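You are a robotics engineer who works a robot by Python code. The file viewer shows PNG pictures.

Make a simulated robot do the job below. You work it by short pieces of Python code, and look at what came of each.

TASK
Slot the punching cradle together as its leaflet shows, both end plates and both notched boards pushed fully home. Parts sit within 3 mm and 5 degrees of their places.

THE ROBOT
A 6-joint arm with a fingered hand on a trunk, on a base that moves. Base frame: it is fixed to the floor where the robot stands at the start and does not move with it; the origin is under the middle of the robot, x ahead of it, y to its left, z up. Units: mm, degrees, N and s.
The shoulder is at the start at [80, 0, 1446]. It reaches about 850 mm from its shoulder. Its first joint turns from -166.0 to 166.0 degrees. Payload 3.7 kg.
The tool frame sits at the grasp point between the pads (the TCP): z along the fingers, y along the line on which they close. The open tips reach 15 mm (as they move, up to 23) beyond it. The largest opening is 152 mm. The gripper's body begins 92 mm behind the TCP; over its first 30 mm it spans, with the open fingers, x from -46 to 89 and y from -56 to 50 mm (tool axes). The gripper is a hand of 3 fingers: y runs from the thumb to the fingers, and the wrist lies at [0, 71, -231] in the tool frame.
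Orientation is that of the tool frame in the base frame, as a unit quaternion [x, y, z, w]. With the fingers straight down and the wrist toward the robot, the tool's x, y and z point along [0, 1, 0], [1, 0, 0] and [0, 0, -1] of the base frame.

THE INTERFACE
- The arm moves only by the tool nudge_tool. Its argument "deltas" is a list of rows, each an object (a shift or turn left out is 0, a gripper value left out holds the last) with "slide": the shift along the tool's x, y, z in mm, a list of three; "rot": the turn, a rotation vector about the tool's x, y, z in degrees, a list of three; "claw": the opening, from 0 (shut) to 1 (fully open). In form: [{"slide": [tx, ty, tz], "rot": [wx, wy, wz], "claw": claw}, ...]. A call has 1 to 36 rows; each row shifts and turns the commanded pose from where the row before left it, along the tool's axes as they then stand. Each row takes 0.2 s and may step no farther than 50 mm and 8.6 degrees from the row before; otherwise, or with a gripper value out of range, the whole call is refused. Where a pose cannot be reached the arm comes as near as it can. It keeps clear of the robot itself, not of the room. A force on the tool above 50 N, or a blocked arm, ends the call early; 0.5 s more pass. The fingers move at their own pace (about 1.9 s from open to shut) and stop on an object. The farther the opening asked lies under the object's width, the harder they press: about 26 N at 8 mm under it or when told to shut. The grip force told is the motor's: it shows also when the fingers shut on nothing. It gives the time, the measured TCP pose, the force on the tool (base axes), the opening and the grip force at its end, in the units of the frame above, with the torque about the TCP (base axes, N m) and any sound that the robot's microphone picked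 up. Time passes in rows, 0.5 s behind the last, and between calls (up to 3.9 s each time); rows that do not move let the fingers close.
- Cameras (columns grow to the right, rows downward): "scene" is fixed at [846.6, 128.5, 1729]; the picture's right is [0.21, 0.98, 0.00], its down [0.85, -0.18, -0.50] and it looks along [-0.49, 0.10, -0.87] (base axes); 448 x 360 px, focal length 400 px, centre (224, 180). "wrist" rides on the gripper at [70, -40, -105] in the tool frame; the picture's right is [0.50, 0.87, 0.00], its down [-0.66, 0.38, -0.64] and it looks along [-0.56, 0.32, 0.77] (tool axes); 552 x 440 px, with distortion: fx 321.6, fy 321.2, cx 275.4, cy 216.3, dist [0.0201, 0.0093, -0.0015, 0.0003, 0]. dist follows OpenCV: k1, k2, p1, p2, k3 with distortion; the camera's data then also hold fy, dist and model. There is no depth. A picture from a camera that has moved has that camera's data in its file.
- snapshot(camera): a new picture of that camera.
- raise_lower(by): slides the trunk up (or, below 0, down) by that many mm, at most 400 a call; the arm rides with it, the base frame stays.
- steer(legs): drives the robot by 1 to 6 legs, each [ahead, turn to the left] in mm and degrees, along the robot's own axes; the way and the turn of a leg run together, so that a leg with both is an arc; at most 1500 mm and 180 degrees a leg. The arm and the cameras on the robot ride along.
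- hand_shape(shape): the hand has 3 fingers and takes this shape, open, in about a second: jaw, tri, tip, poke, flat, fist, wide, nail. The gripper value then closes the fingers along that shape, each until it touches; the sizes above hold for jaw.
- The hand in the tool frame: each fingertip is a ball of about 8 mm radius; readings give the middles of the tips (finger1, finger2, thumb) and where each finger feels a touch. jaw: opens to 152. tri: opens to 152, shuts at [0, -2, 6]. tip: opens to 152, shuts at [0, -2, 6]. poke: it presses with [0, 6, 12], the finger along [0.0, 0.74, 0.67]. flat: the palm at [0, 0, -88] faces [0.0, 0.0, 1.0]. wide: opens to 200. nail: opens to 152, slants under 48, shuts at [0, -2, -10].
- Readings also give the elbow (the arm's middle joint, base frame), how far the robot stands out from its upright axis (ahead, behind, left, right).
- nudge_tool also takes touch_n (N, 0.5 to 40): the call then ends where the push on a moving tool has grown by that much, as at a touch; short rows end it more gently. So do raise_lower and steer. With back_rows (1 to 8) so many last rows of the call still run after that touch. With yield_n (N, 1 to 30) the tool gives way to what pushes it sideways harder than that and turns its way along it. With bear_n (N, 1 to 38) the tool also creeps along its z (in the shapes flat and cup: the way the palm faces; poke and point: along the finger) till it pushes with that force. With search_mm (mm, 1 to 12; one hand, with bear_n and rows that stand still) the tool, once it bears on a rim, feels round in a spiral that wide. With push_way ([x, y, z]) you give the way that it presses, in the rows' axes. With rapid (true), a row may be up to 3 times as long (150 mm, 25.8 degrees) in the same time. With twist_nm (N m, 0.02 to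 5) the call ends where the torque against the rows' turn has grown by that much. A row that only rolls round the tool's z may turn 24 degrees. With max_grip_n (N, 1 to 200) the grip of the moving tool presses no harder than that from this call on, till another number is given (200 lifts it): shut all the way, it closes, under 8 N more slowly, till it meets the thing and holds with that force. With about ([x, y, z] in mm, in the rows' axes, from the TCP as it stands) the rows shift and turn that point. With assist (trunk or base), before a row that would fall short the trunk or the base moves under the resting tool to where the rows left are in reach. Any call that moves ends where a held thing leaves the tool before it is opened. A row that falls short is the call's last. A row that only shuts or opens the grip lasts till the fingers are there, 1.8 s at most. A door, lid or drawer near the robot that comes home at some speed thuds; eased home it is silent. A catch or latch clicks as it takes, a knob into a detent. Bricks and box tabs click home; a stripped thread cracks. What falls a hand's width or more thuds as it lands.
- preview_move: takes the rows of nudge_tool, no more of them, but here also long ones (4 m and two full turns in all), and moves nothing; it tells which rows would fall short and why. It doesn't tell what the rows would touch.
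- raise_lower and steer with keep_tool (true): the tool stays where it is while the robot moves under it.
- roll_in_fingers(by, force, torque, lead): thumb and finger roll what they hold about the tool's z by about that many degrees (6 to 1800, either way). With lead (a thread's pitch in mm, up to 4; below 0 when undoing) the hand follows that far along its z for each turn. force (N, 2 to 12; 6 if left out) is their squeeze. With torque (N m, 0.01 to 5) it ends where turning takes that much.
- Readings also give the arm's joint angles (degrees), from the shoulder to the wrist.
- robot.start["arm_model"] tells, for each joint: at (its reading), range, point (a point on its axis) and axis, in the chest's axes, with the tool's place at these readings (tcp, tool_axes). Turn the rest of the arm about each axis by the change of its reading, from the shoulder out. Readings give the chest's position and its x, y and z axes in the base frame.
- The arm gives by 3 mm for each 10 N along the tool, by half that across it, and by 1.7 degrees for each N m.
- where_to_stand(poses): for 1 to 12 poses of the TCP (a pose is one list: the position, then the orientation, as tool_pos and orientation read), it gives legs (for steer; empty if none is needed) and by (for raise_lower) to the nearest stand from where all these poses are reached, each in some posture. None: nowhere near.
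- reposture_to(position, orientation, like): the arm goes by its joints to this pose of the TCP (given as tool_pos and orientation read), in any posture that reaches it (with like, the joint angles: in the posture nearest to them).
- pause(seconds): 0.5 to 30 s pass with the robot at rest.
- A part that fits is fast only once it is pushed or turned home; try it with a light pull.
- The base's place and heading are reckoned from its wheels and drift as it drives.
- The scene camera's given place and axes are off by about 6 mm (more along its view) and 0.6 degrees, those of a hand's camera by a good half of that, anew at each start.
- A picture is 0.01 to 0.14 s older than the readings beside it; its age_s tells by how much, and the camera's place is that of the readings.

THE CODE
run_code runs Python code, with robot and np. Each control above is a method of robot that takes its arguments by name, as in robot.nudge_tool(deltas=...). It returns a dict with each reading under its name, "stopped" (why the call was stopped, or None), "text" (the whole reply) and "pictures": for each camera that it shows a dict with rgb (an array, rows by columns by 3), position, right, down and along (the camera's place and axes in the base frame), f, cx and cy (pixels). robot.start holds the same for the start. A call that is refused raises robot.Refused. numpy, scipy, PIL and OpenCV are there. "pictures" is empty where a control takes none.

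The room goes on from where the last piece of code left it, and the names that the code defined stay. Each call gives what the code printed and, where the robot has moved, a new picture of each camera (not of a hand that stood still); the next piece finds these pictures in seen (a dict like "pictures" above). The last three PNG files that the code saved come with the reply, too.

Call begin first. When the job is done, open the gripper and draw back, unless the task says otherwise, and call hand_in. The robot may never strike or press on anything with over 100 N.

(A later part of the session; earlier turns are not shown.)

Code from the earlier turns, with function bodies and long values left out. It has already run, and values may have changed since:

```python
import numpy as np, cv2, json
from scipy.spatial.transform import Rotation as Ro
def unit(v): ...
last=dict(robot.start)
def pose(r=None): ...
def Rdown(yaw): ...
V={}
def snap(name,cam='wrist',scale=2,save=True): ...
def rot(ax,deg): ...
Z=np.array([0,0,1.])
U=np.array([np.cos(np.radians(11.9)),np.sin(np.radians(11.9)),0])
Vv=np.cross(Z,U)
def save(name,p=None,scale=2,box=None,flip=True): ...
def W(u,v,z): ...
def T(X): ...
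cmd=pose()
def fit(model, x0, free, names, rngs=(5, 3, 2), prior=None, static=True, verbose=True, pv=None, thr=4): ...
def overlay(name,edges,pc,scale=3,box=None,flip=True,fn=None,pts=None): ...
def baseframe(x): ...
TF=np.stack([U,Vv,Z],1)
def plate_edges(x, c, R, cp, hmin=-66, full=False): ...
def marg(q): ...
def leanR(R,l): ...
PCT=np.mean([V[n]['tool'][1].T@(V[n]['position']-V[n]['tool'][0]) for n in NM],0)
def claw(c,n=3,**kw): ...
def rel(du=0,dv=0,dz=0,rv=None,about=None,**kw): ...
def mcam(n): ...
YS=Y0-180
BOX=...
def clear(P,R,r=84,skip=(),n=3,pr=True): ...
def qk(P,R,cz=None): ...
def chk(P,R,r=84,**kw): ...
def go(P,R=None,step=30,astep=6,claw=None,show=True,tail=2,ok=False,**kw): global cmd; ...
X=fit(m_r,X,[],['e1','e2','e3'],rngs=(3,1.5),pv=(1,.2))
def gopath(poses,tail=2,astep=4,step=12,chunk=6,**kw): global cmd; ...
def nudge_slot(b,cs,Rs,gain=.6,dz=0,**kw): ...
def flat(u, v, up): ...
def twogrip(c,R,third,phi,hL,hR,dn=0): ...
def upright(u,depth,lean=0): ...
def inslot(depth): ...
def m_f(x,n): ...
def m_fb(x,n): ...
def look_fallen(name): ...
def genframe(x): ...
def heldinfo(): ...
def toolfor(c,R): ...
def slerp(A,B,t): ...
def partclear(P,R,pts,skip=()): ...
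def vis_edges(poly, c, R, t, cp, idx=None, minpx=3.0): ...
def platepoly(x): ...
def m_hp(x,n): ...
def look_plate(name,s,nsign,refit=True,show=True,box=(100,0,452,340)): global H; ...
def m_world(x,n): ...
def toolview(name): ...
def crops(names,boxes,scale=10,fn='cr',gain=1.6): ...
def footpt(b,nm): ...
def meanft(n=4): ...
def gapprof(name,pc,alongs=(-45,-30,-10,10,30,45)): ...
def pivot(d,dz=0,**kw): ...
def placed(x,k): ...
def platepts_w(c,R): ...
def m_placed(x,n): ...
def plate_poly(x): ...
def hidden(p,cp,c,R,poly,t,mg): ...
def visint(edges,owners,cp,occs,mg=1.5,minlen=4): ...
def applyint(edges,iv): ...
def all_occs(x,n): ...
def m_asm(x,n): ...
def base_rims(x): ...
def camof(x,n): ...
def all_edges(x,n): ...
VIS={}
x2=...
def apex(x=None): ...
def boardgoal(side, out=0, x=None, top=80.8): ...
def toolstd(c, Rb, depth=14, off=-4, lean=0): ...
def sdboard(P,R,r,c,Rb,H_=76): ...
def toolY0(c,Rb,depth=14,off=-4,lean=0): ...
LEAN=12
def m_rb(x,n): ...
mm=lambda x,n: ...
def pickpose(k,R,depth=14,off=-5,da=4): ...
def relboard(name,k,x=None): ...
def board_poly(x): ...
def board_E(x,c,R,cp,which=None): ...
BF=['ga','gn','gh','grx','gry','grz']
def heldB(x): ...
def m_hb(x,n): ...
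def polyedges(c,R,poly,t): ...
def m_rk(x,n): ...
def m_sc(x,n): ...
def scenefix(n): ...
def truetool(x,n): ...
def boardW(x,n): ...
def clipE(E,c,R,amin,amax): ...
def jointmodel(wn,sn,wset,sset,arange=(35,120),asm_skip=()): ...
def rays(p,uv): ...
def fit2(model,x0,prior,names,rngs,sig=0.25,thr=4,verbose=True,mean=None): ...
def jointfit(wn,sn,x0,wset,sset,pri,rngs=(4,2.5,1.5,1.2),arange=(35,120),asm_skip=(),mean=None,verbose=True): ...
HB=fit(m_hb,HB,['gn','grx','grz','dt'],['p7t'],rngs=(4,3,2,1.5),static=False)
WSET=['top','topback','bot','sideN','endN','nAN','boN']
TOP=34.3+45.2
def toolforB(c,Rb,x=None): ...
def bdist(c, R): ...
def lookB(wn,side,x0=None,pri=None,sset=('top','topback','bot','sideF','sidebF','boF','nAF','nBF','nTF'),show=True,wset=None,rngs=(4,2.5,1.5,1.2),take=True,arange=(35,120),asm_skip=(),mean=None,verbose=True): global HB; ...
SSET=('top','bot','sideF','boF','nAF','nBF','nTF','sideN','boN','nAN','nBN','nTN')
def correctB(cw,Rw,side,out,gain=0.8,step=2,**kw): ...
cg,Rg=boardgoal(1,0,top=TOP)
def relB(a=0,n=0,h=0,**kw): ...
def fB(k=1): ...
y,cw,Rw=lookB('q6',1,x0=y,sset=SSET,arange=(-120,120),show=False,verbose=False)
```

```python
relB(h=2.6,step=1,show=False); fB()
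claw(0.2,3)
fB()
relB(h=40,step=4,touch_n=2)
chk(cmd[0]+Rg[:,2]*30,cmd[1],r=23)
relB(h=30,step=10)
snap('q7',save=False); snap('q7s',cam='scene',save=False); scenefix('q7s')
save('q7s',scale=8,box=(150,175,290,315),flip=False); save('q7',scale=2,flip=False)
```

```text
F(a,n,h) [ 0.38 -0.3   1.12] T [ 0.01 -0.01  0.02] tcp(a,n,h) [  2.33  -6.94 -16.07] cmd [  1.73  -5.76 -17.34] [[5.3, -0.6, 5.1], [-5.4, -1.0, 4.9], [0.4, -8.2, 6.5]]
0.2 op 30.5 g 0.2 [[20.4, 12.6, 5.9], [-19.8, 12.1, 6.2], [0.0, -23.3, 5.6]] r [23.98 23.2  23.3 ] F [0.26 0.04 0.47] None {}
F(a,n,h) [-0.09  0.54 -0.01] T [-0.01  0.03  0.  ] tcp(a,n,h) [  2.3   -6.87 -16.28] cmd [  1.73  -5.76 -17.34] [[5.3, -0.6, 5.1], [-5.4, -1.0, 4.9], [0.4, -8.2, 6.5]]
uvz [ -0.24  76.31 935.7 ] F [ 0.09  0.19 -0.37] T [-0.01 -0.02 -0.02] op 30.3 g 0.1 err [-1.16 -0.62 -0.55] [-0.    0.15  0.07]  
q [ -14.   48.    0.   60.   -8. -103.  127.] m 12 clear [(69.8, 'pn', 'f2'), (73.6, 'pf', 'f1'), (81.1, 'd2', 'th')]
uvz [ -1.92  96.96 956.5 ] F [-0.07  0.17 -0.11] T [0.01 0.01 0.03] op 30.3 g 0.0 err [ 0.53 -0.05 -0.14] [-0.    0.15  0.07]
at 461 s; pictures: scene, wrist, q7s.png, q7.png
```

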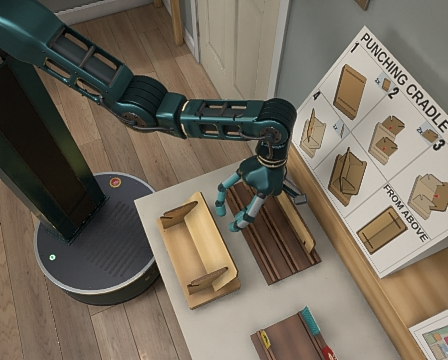

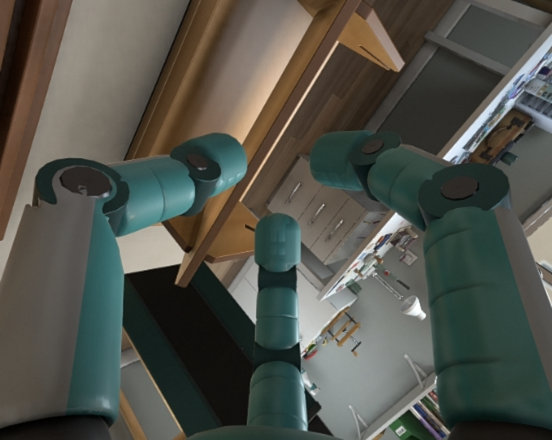

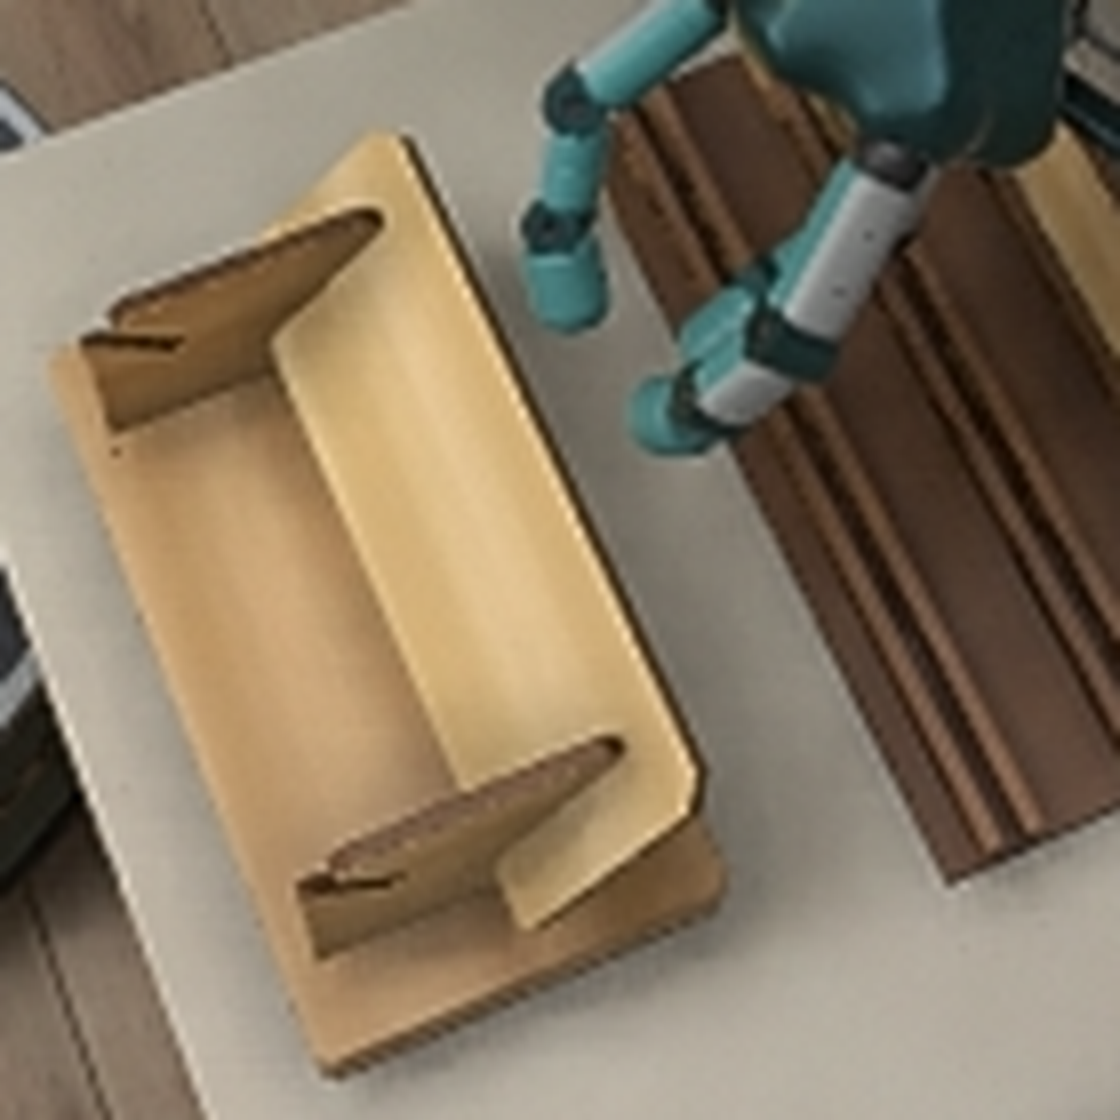

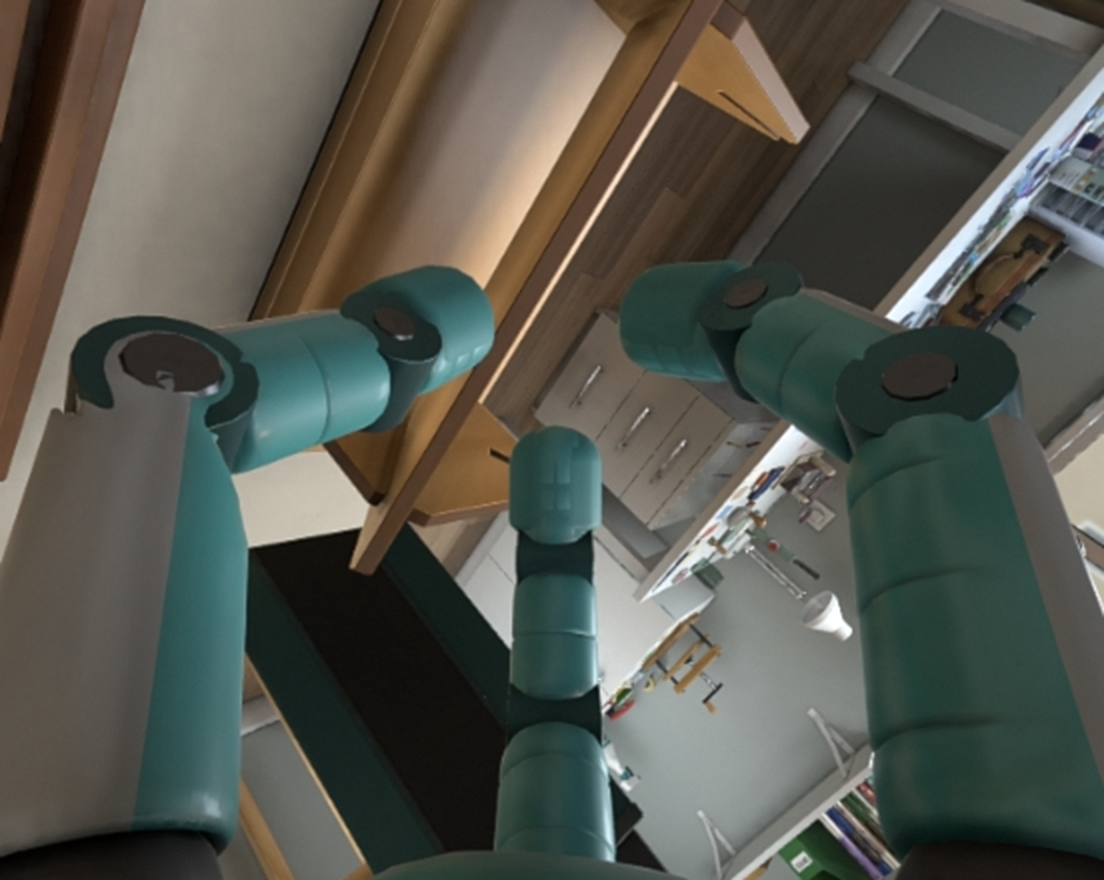

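```python
BOX['b1']=(-113,107,9,68,860,919)
claw(0.9,1) if clear(*cmd,r=78,pr=False)>20 else None
P0_,R0_=cmd
Pa,Ra=W(40,40,1000),leanR(Rdown(YS),0)
ps=[(P0_+(Pa-P0_)*t+Z*15*np.sin(np.pi*t),slerp(R0_,Ra,t)) for t in np.linspace(0,1,10)[1:]]
print([round(marg(qk(P,R))) for P,R in ps],[round(clear(P,R,r=78,pr=False)) for P,R in ps])
gopath(ps,astep=6,step=20,chunk=9)
snap('r1',save=False)
chk(W(140,-5,985),Ra,r=78)
go(W(140,-5,985),Ra,step=25); snap('r2',save=False)
# shelf lines
Es=[(W(-150,305,820.5),W(250,305,820.5),'s'),(W(-150,305,930),W(250,305,930),'t'),(W(-150,305,900),W(250,305,900),'t')]
overlay('n11',Es,camof(x2,'n11'),scale=3,box=(90,300,480,440),fn='z1')
overlay('q7s',Es,mcam('q7s'),scale=4,box=(240,100,448,330),flip=False,fn='z2')
overlay('p4',Es,mcam('p4'),scale=2,flip=False,fn='z3')
```

```text
0.9 op 137.1 g 0.1 [[66.3, 38.4, 5.1], [-65.9, 37.6, 6.6], [0.0, -77.1, 5.7]] r [76.62 75.87 77.1 ] F [ 0.05 -0.13  0.12] None {}
[9, 7, 5, 4, 4, 4, 5, 7, 8] [49, 56, 62, 67, 70, 71, 70, 69, 67]
[  39.   39. 1000.] J [  13.   40.    0.   88.   38. -107.  131.] op 137.1 g 0.2 e 0.8 None
q [ 22.  54.   0.  55.  39. -96. 113.] m 15 clear [(56.8, 'pf', 'f2'), (60.3, 'b1', 'th'), (98.2, 'tray', 'th')]
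uvz [139.48  -6.25 985.5 ] F [ 0.41  0.03 -0.14] T [-0.   -0.01  0.02] op 137.1 g 0.0 err [ 0.52  1.25 -0.5 ] [-0.1   0.13 -0.1 ]
at 467 s; pictures: scene, wrist, z1.png, z2.png, z3.png
```

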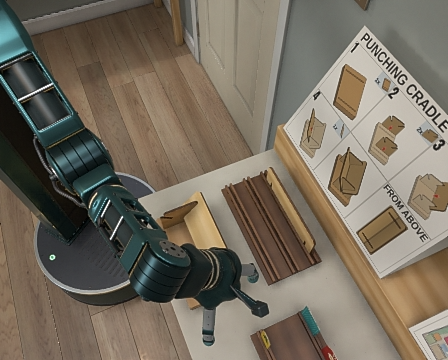

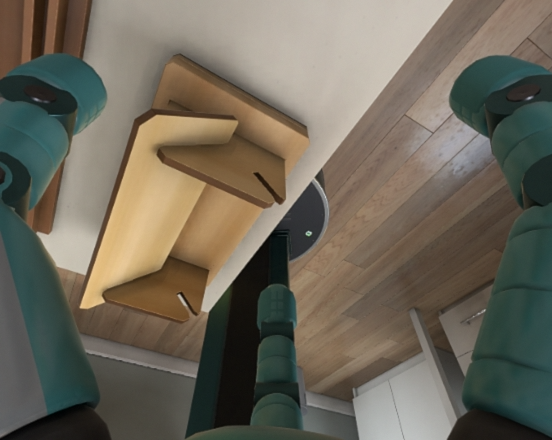

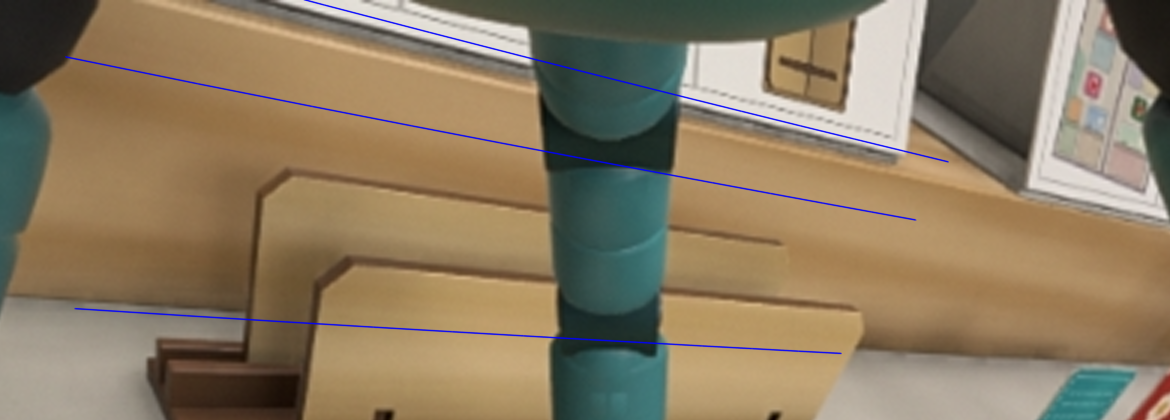

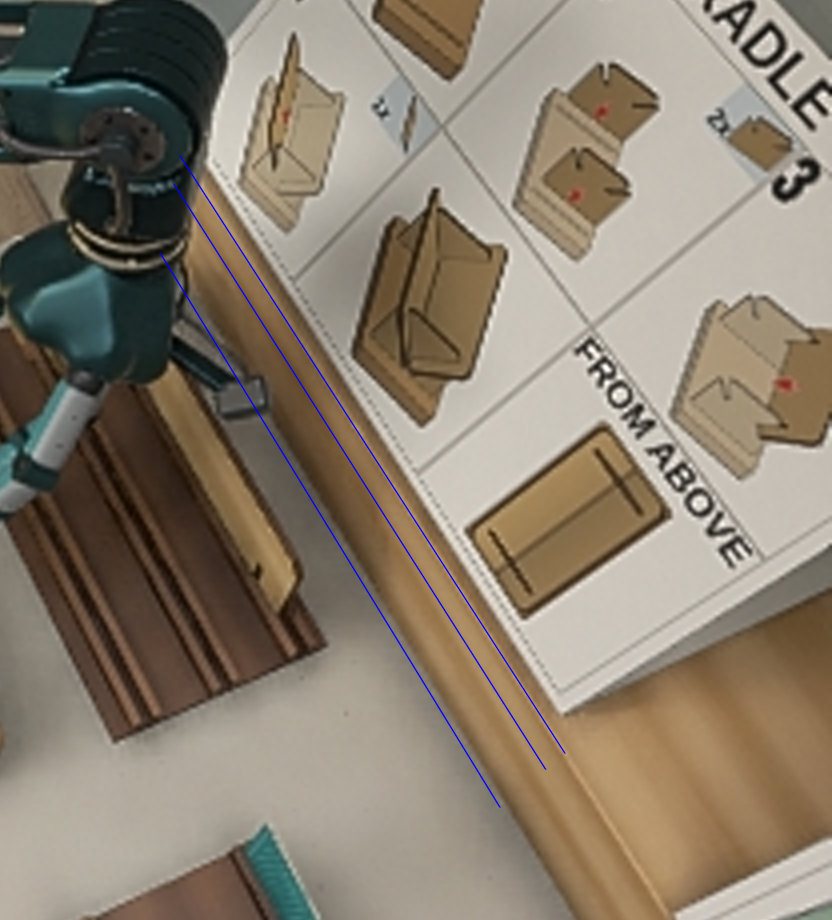

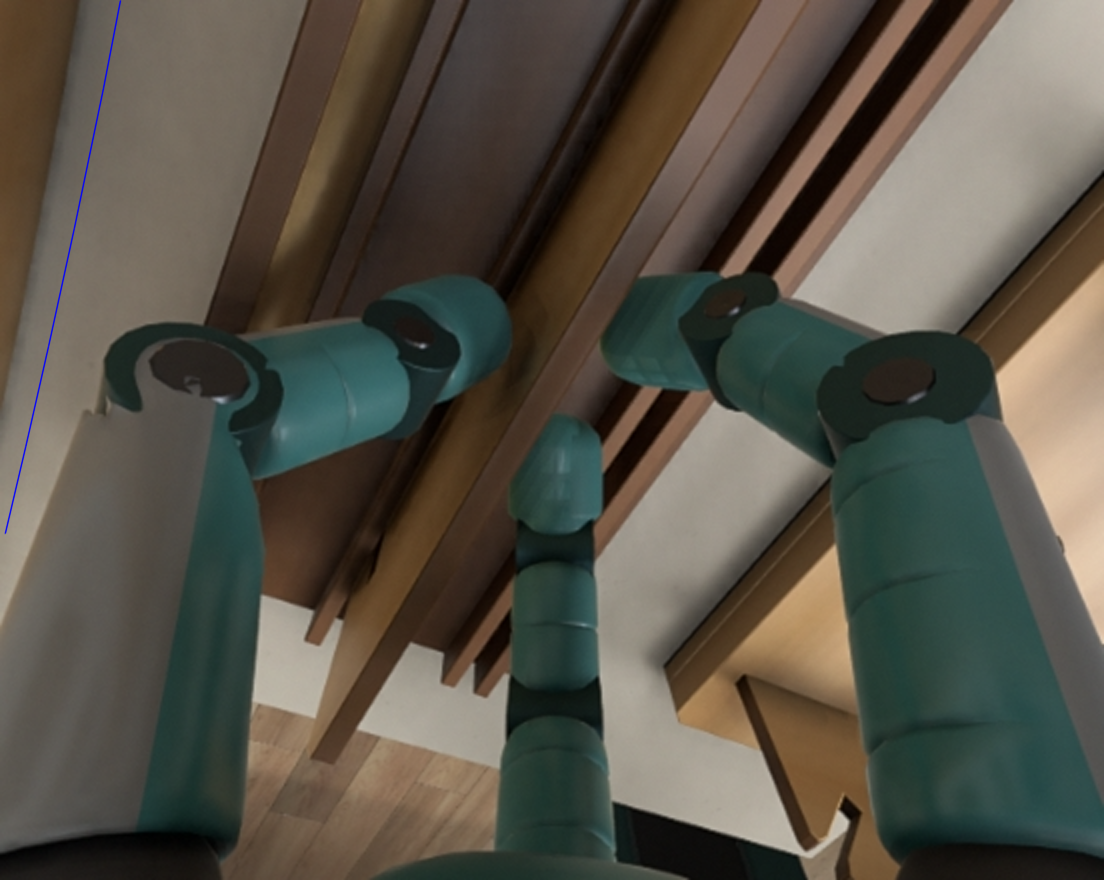

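```python
BOX['shelf']=(-201,900,312,520,820,920); BOX['leaf1']=(-200,230,315,520,920,960)
def nominalB(x,side):
    c0,R0=baseframe(x); a=R0[:,0]; v=R0[:,1]
    ap=c0+Z*(71.2-x['pa']); h=unit(side*v+Z)
    return ap+h*TOP,np.stack([a,np.cross(h,a),h],1)
def seated(x,k):
    c,R=nominalB(x,1 if k=='k1' else -1)
    piv=c-R[:,2]*45
    Rr=R@Ro.from_rotvec(np.radians([x[k+'rx'],x[k+'ry'],x[k+'rz']])).as_matrix()@R.T
    return piv+Rr@(c-piv)+R@np.array([x[k+'a'],x[k+'n'],x[k+'h']]),Rr@R
KS=['a','n','h','rx','ry','rz']
for k in ('k1','k2'): X.update({k+s:0.0 for s in KS})
SEATED=['k1']
def all_edges(x,n):
    cp=mcam(n)['position']; E=[];Ow=[]; sc=V[n]['rgb'].shape[1]<500
    for k in ('qn','qf'):
        c,R=placed(x,k); e=plate_edges(x,c,R,cp,hmin=-66)
        sn=np.sign((cp-c)@R[:,1])
        def onbase(a):
            p=c+R[:,0]*a+R[:,1]*sn*(x['pt']/2+0.3); return p+R[:,2]*(x['bz']-p[2])/R[2,2]
        e=e+[(onbase(-46),onbase(46),'foot')]
        # leave out slot edges filled by a seated board
        cb=baseframe(x)
        e=[q for q in e if not (q[2] in ('sup','slo','sbot') and (('k1' in SEATED and (q[0]-cb[0])@cb[1][:,1]>0) or ('k2' in SEATED and (q[0]-cb[0])@cb[1][:,1]<0)))]
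        if sc: e=[q for q in e if q[2] in ('side','foot','topback')]
        E+=e; Ow+=[k]*len(e)
    for k in SEATED:
        c,R=seated(x,k); e=board_E(x,c,R,cp,['top','bot','sideN','sideF','chN','chF','boN','boF'] if sc else ['top','topback','bot','sideN','sideF','chN','chF','boF','boN'])
        q=R.T@(cp-c)
        if q[2]<5: e=[w for w in e if w[2]!='topback']
        if sc: e=[w for w in e if w[2] not in ('chN','chF')]
        E+=e; Ow+=[k]*len(e)
    e=base_rims(x); E+=e; Ow+=['base']*len(e)
    return E,Ow
def all_occs(x,n):
    o={k:placed(x,k)+(plate_poly(x),x['pt']) for k in ('qn','qf')}
    for k in SEATED: o[k]=seated(x,k)+(board_poly(x),x['dt'])
    return o
X['dt']=5.5
def fitasm(names,x0=None,rngs=(4,2.5,1.5,1.2),verbose=True):
    x=dict(x0 or X); pr={}
    for k in ('qn','qf'): pr.update({k+'n':0.4,k+'a':0.4,k+'h':1.0,k+'lean':1.5,k+'tilt':1.0})
    for k in SEATED: pr.update({k+'a':2,k+'n':1,k+'h':3,k+'rx':1.5,k+'ry':1,k+'rz':0.7})
    pr.update(bu=0.7,bv=0.7,ba=0.3)
    for n in names:
        VIS.pop(n,None)
        if V[n]['rgb'].shape[1]>500:
            for i in range(6): x[n+'_%d'%i]=0.0; pr[n+'_%d'%i]=2.0 if i<3 else 0.3
    x=fit2(m_asm,x,pr,names,rngs,verbose=False)
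    free,C=fit2.cov; sd=dict(zip(free,np.sqrt(np.diag(C))))
    for k in ['qn','qf']+SEATED+['b']:
        print({f:'%.2f±%.2f'%(x[f],sd[f]) for f in free if f.startswith(k) and '_' not in f})
    return x
x4=fitasm(['r1','r2','q7','q7s'])
overlay('r1',m_asm(x4,'r1'),camof(x4,'r1'),scale=4,box=(100,0,400,320),flip=False,fn='z1')
overlay('r2',m_asm(x4,'r2'),camof(x4,'r2'),scale=4,box=(60,40,330,340),flip=False,fn='z2')
overlay('q7s',m_asm(x4,'q7s'),camof(x4,'q7s'),scale=8,box=(150,180,260,315),flip=False,fn='z3')
```

```text
{'qnn': '0.19±0.18', 'qna': '0.02±0.17', 'qnh': '72.12±0.26', 'qnlean': '0.45±0.28', 'qntilt': '0.38±0.16'}
{'qfn': '0.51±0.09', 'qfa': '0.34±0.17', 'qfh': '72.47±0.19', 'qflean': '-0.11±0.10', 'qftilt': '0.39±0.18'}
{'k1a': '-0.30±0.11', 'k1n': '-0.33±0.11', 'k1h': '-0.37±0.15', 'k1rx': '-0.09±0.10', 'k1ry': '-0.14±0.09', 'k1rz': '-0.04±0.06'}
{'bu': '-3.32±0.15', 'bv': '7.20±0.15', 'ba': '-0.23±0.09'}
at 467 s; pictures: z1.png, z2.png, z3.png
```

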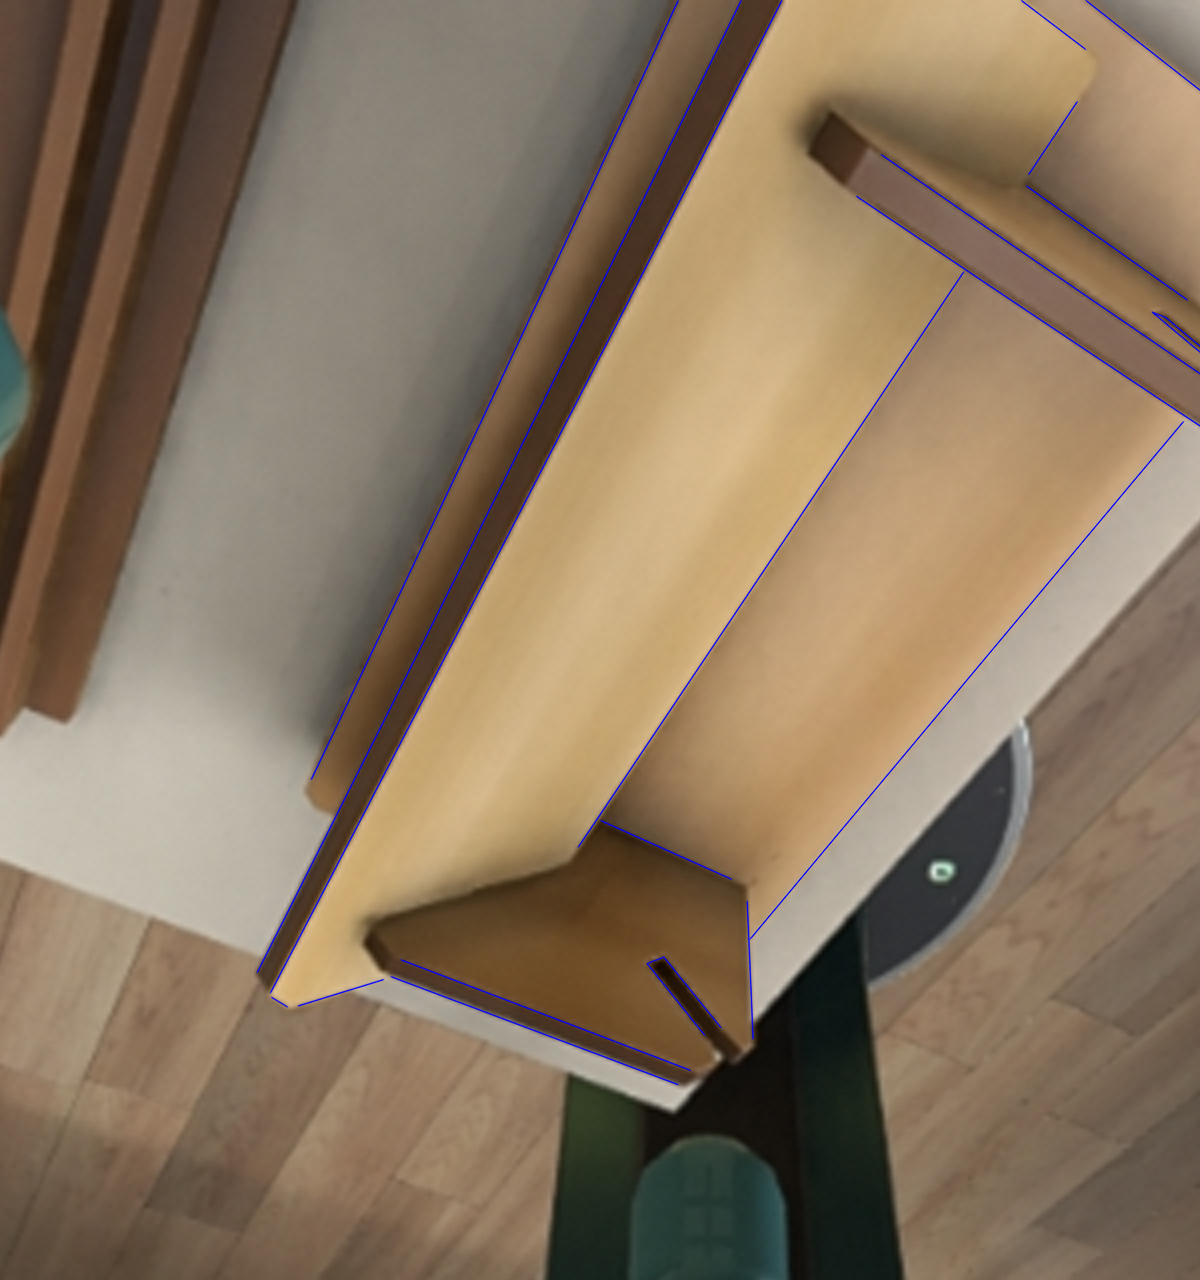

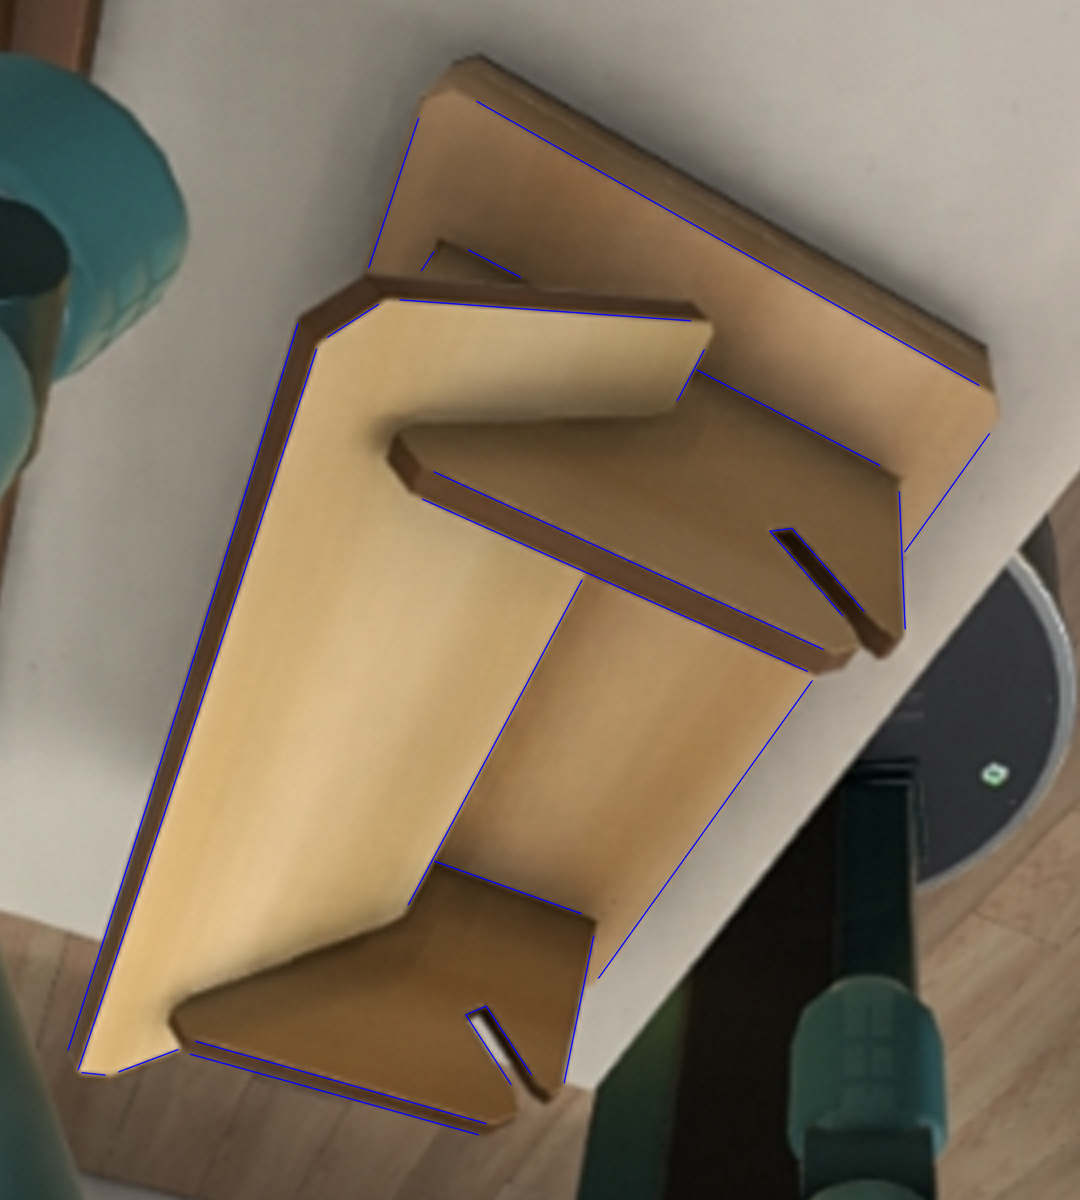

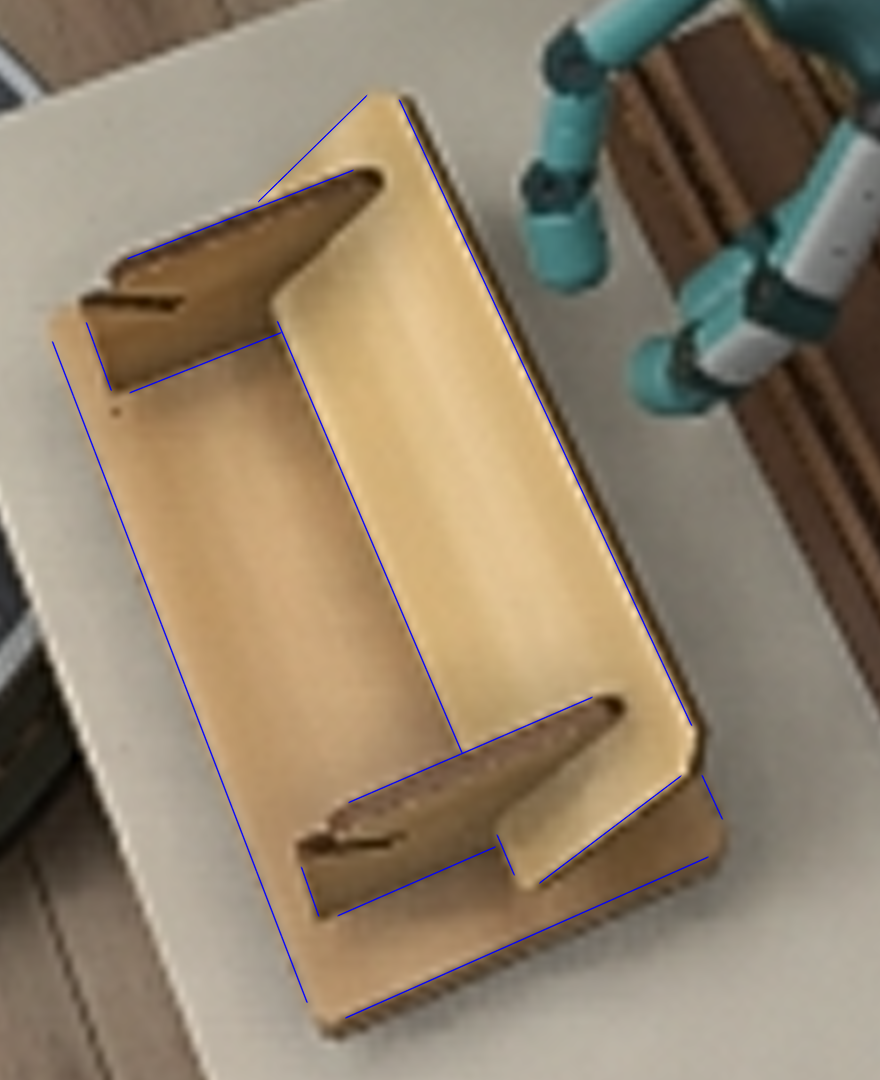

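```python
for k,v in x4.items():
    if k[:2] in ('qn','qf','k1') and '_' not in k or k in ('bu','bv','ba'): X[k]=v
RP=leanR(rot(U,2)@Rdown(YS),LEAN)
X['d2v']=246.9; X['d2u']=-1.8
PP=pickpose('d2',RP); print(T(PP))
chk(PP,RP,r=19.4,skip=('d2',)); chk(PP+Z*38,RP,r=19.4)
claw(0.15,2)
wp=[(W(60,60,1000),leanR(Rdown(YS),8)),(W(5,200,975),RP),(PP+Z*38,RP)]
for P,R in wp: chk(P,R,r=19.4)
for P,R in wp: go(P,R,step=22 if P is not wp[-1][0] else 10)
snap('t1',save=False)
y=relboard('t1',['d2'])
```

```text
[  0.93 241.69 887.6 ]
q [-11.  41.   0.  60.  23. -63. 129.] m 17 clear [(10.9, 'shelf', 'th'), (11.5, 'leaf1', 'th'), (21.9, 'leaf2', 'cam')]
q [-11.  42.   0.  66.  21. -70. 132.] m 21 clear [(8.6, 'd2', 'f2'), (12.8, 'leaf1', 'th'), (18.5, 'leaf2', 'th')]
0.15 op 24.0 g 0.0 [[16.2, 8.5, 5.6], [-15.3, 8.9, 5.4], [0.0, -20.7, 5.9]] r [18.29 17.7  20.7 ] F [-0.05  0.02 -0.13] None {}
q [  11.   40.    0.   89.   33. -101.  127.] m 14 clear [(64.2, 'b1', 'f2'), (73.9, 'pf', 'f1'), (133.8, 'pn', 'f2')]
q [ -7.  40.   0.  82.  22. -84. 134.] m 28 clear [(60.2, 'leaf2', 'th'), (62.8, 'd2', 'th'), (71.6, 'leaf1', 'th')]
q [-11.  42.   0.  66.  21. -70. 132.] m 21 clear [(8.6, 'd2', 'f2'), (12.8, 'leaf1', 'th'), (18.5, 'leaf2', 'th')]
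uvz [ 59.7  58.2 999.6] F [-0.37  0.43  0.08] T [-0.01 -0.03 -0.03] op 24.0 g 0.1 err [0.3 1.8 0.4] [-0.01 -0.15 -0.13]  
uvz [  3.37 200.74 975.  ] F [-0.17  0.33  0.  ] T [-0.01  0.01  0.  ] op 24.0 g 0.1 err [ 1.63 -0.74  0.  ] [-0.12 -0.19 -0.05]  
uvz [  1.43 242.   926.4 ] F [0.39 0.42 0.01] T [-0.01  0.   -0.02] op 24.0 g 0.1 err [-0.5  -0.31 -0.8 ] [-0.12 -0.19 -0.05]  
{'d2v': '248.05±0.04', 'd2rz': '-0.29±0.04'}
mad {'t1': 0.54}
board mid-plane in tool y at ball depth [-0.48 -5.82  5.94]
at 476 s; pictures: scene, wrist, t1o.png
```

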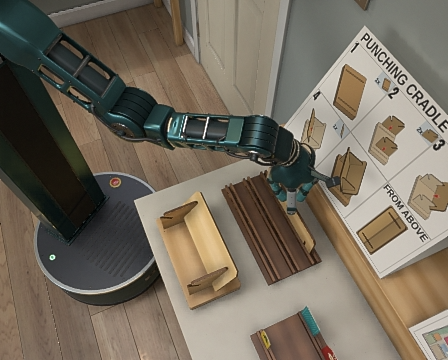

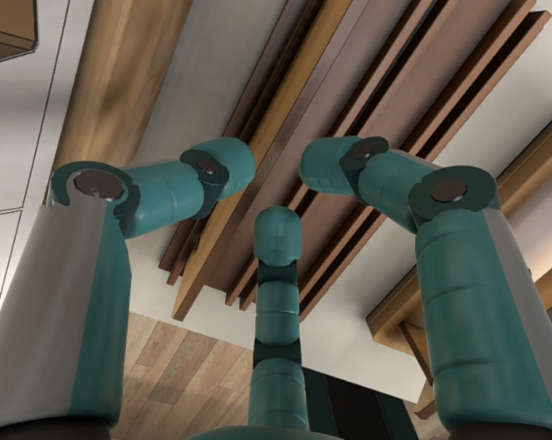

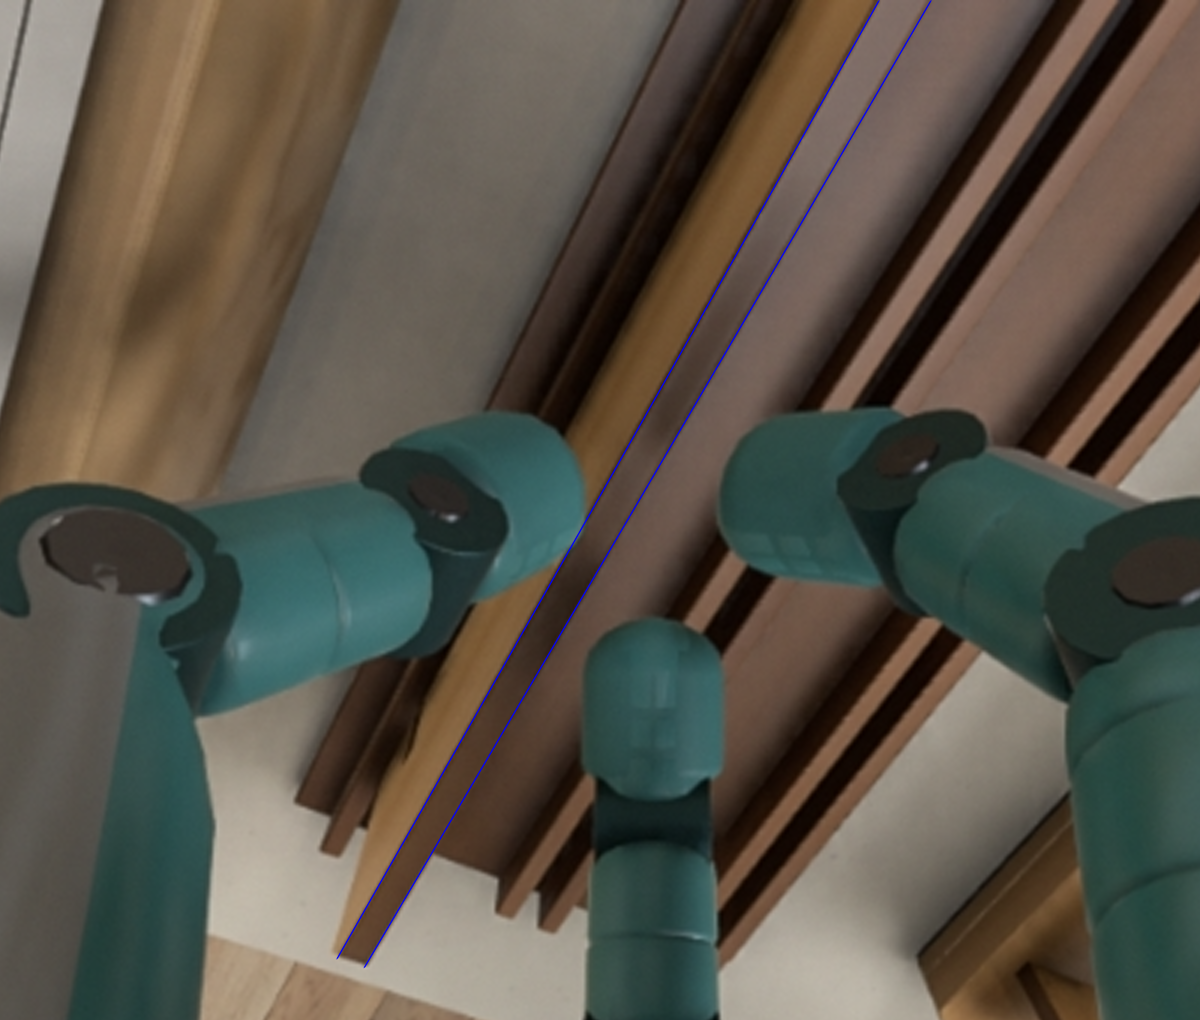

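```python
PP=PP+Vv*1.0
go(PP+Z*14,RP,step=3,touch_n=2)
go(PP,RP,step=2.5,touch_n=2)
print(meanft(1))
snap('t2',save=False)
y=relboard('t2',['d2'],y)
```

```text
uvz [  1.15 243.4  901.3 ] F [ 0.15 -0.25  0.2 ] T [ 0.03  0.02 -0.01] op 24.0 g 0.1 err [-0.22 -0.71  0.3 ] [-0.12 -0.19 -0.05]  
uvz [  0.55 242.62 888.8 ] F [-0.2   0.04 -0.05] T [-0.01  0.01 -0.03] op 24.0 g 0.0 err [ 0.38  0.07 -1.2 ] [-0.12 -0.19 -0.05]  
(array([ 0.14, -0.52, -0.06]), array([ 0.02, -0.  ,  0.05]))
{'d2v': '246.77±0.03', 'd2rz': '-0.23±0.03'}
mad {'t2': 0.55}
board mid-plane in tool y at ball depth [ 0.43 -4.02  6.06]
at 480 s; pictures: scene, wrist, t2o.png
```

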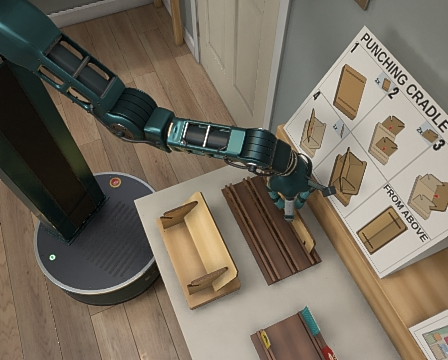

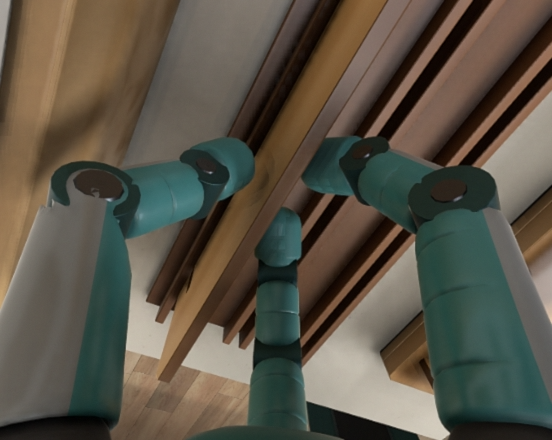

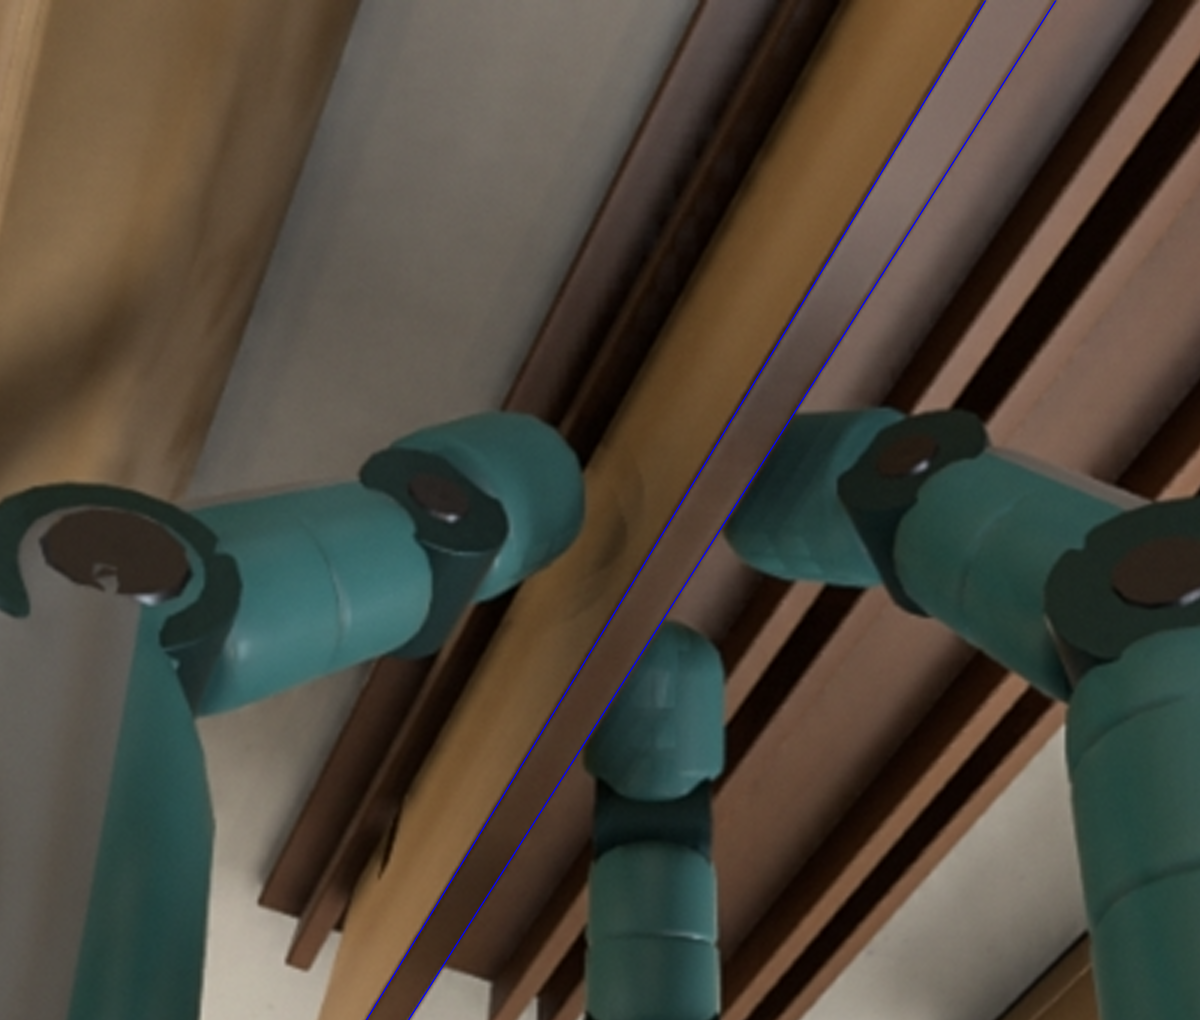

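```python
rel(dv=-0.6,step=1,show=False)
last.pop('touch',None)
claw(0,8,max_grip_n=9)
print(meanft(1),last.get('touch'))
rel(dz=6,step=1.5)
print(meanft(2),last.get('touch'),last['fingertips'])
```

```text
0 op 7.0 g 9.6 [[7.1, 3.3, 3.5], [-5.9, 3.7, 4.2], [0.0, -14.7, 6.4]] r [ 7.83  6.96 14.7 ] F [0.08 0.11 0.09] None {'touch': [[3.4, -0.9, 4.3], [-4.0, -0.6, 5.3], [0.6, -7.9, 6.8]]}
(array([ 0.1 ,  0.14, -0.04]), array([-0.01,  0.  ,  0.03])) [[4.2, -0.1, 4.3], [-4.3, 0.2, 5.0], [0.2, -7.4, 6.1]]
uvz [ -0.87 242.24 893.3 ] F [-0.59  0.08 -0.84] T [0.02 0.01 0.05] op 7.3 g 9.1 err [ 1.81 -0.15  0.3 ] [-0.12 -0.19 -0.05]  {'touch': [[4.0, 0.0, 4.7], [-4.5, -0.5, 5.2], [-0.1, -8.6, 5.2]]}
(array([ 0.03,  0.49, -0.78]), array([0.  , 0.02, 0.04])) [[3.2, -0.1, 4.1], [-4.0, -0.7, 5.0], [0.5, -7.9, 5.7]] [[7.1, 3.3, 3.5], [-5.9, 3.7, 4.2], [0.0, -14.7, 6.4]]
at 485 s; pictures: scene, wrist
```

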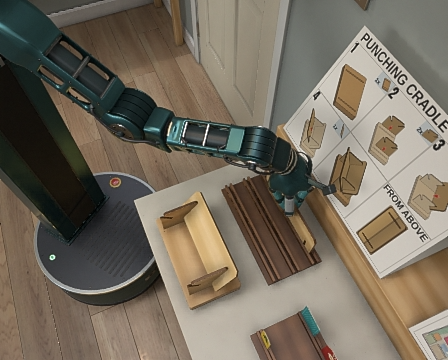

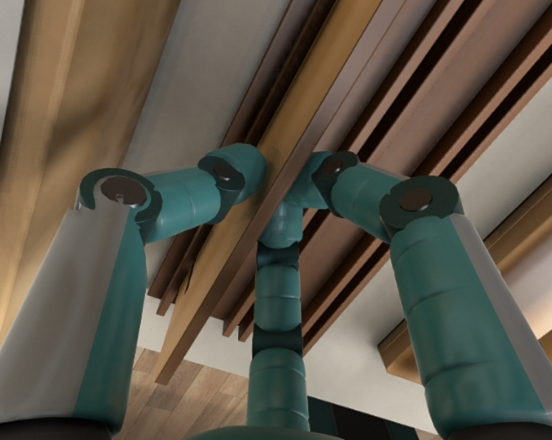

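```python
BOX.pop('d2',None)
rel(dz=26,step=3,show=False)
rel(dv=-115,dz=3,step=9)
print(meanft(1),last.get('touch'))
snap('t3',save=False); snap('t3s',cam='scene',save=False); scenefix('t3s'); toolview('t3')
HB.update(ga=0.8,gh=-0.5,gn=0.7,grx=-1.2,gry=0.3,grz=-1.6,dt=5.6)
HB=fit(m_hb2:=(lambda x,n:board_E(x,*heldB(x),PCT,['top','topback','bot'])),HB,['gn','grx','grz'],['t3t'],rngs=(7,4,3,2),static=False)
y,m=jointfit('t3','t3s',HB,WSET,['top','bot','sideF','sidebF','boF'],dict(ga=1.5,gh=1.5,gn=1.5,grx=2,gry=0.7,grz=2))
overlay('t3',m(y,'t3'),camof(y,'t3'),scale=3,box=(120,0,552,420),flip=False,fn='z1')
cw,Rw=boardW(y,'t3')
overlay('t3s',polyedges(cw,Rw,board_poly(y),-2.75),mcam('t3s'),scale=12,box=(225,215,285,285),flip=False,fn='z3')
HB.update({k:y[k] for k in BF})
```

```text
uvz [  0.06 127.84 922.2 ] F [ 0.26 -0.59 -1.04] T [-0.   -0.01 -0.04] op 8.0 g 9.3 err [ 0.88 -0.75  0.4 ] [-0.12 -0.19 -0.05]  {'touch': [[2.4, 0.6, 3.9], [-4.0, -0.7, 5.8], [-0.1, -9.1, 5.6]]}
(array([-0.59,  0.18, -0.43]), array([ 0.03, -0.03,  0.02])) [[3.3, 0.0, 3.6], [-4.7, 0.5, 5.7], [-0.1, -9.0, 5.9]]
{'gn': '0.77±0.03', 'grx': '-1.74±0.06', 'grz': '-1.62±0.03'}
mad {'t3t': 0.38}
{'ga': '0.67±0.46', 'gh': '-0.53±0.30', 'gn': '0.64±0.09', 'grx': '-1.96±0.07', 'gry': '-0.10±0.25', 'grz': '-1.51±0.06', 't3_0': '2.30±0.38', 't3_1': '-0.94±0.14', 't3_2': '-0.29±0.16', 't3_3': '0.04±0.05', 't3_4': '0.42±0.07', 't3_5': '-0.30±0.06'}
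t3 [('sup', 10, -0.11), ('slo', 10, 0.01), ('side', 11, -0.41), ('top', 28, 0.08), ('topback', 23, 0.0), ('foot', 13, -0.13), ('foot', 7, -0.03), ('side', 7, -0.21), ('foot', 10, 1.02), ('top', 70, 0.15), ('topback', 71, -0.47), ('bot', 34, -0.09), ('sideN', 2, 0.12), ('rim', 49, -0.03), ('rim', 10, 0.09), ('rim', 7, 0.19), ('top', 155, -0.53), ('topback', 133, 0.11), ('bot', 41, -0.15), ('sideN', 20, 0.28), ('endN', 2, 0.02), ('nAN', 4, -0.11), ('boN', 2, -0.17)]
t3s [('top', 19, -0.67), ('bot', 10, 0.33), ('sideF', 5, -0.02), ('boF', 2, 0.17)]
at 491 s; pictures: scene, wrist, z1.png, z3.png
```

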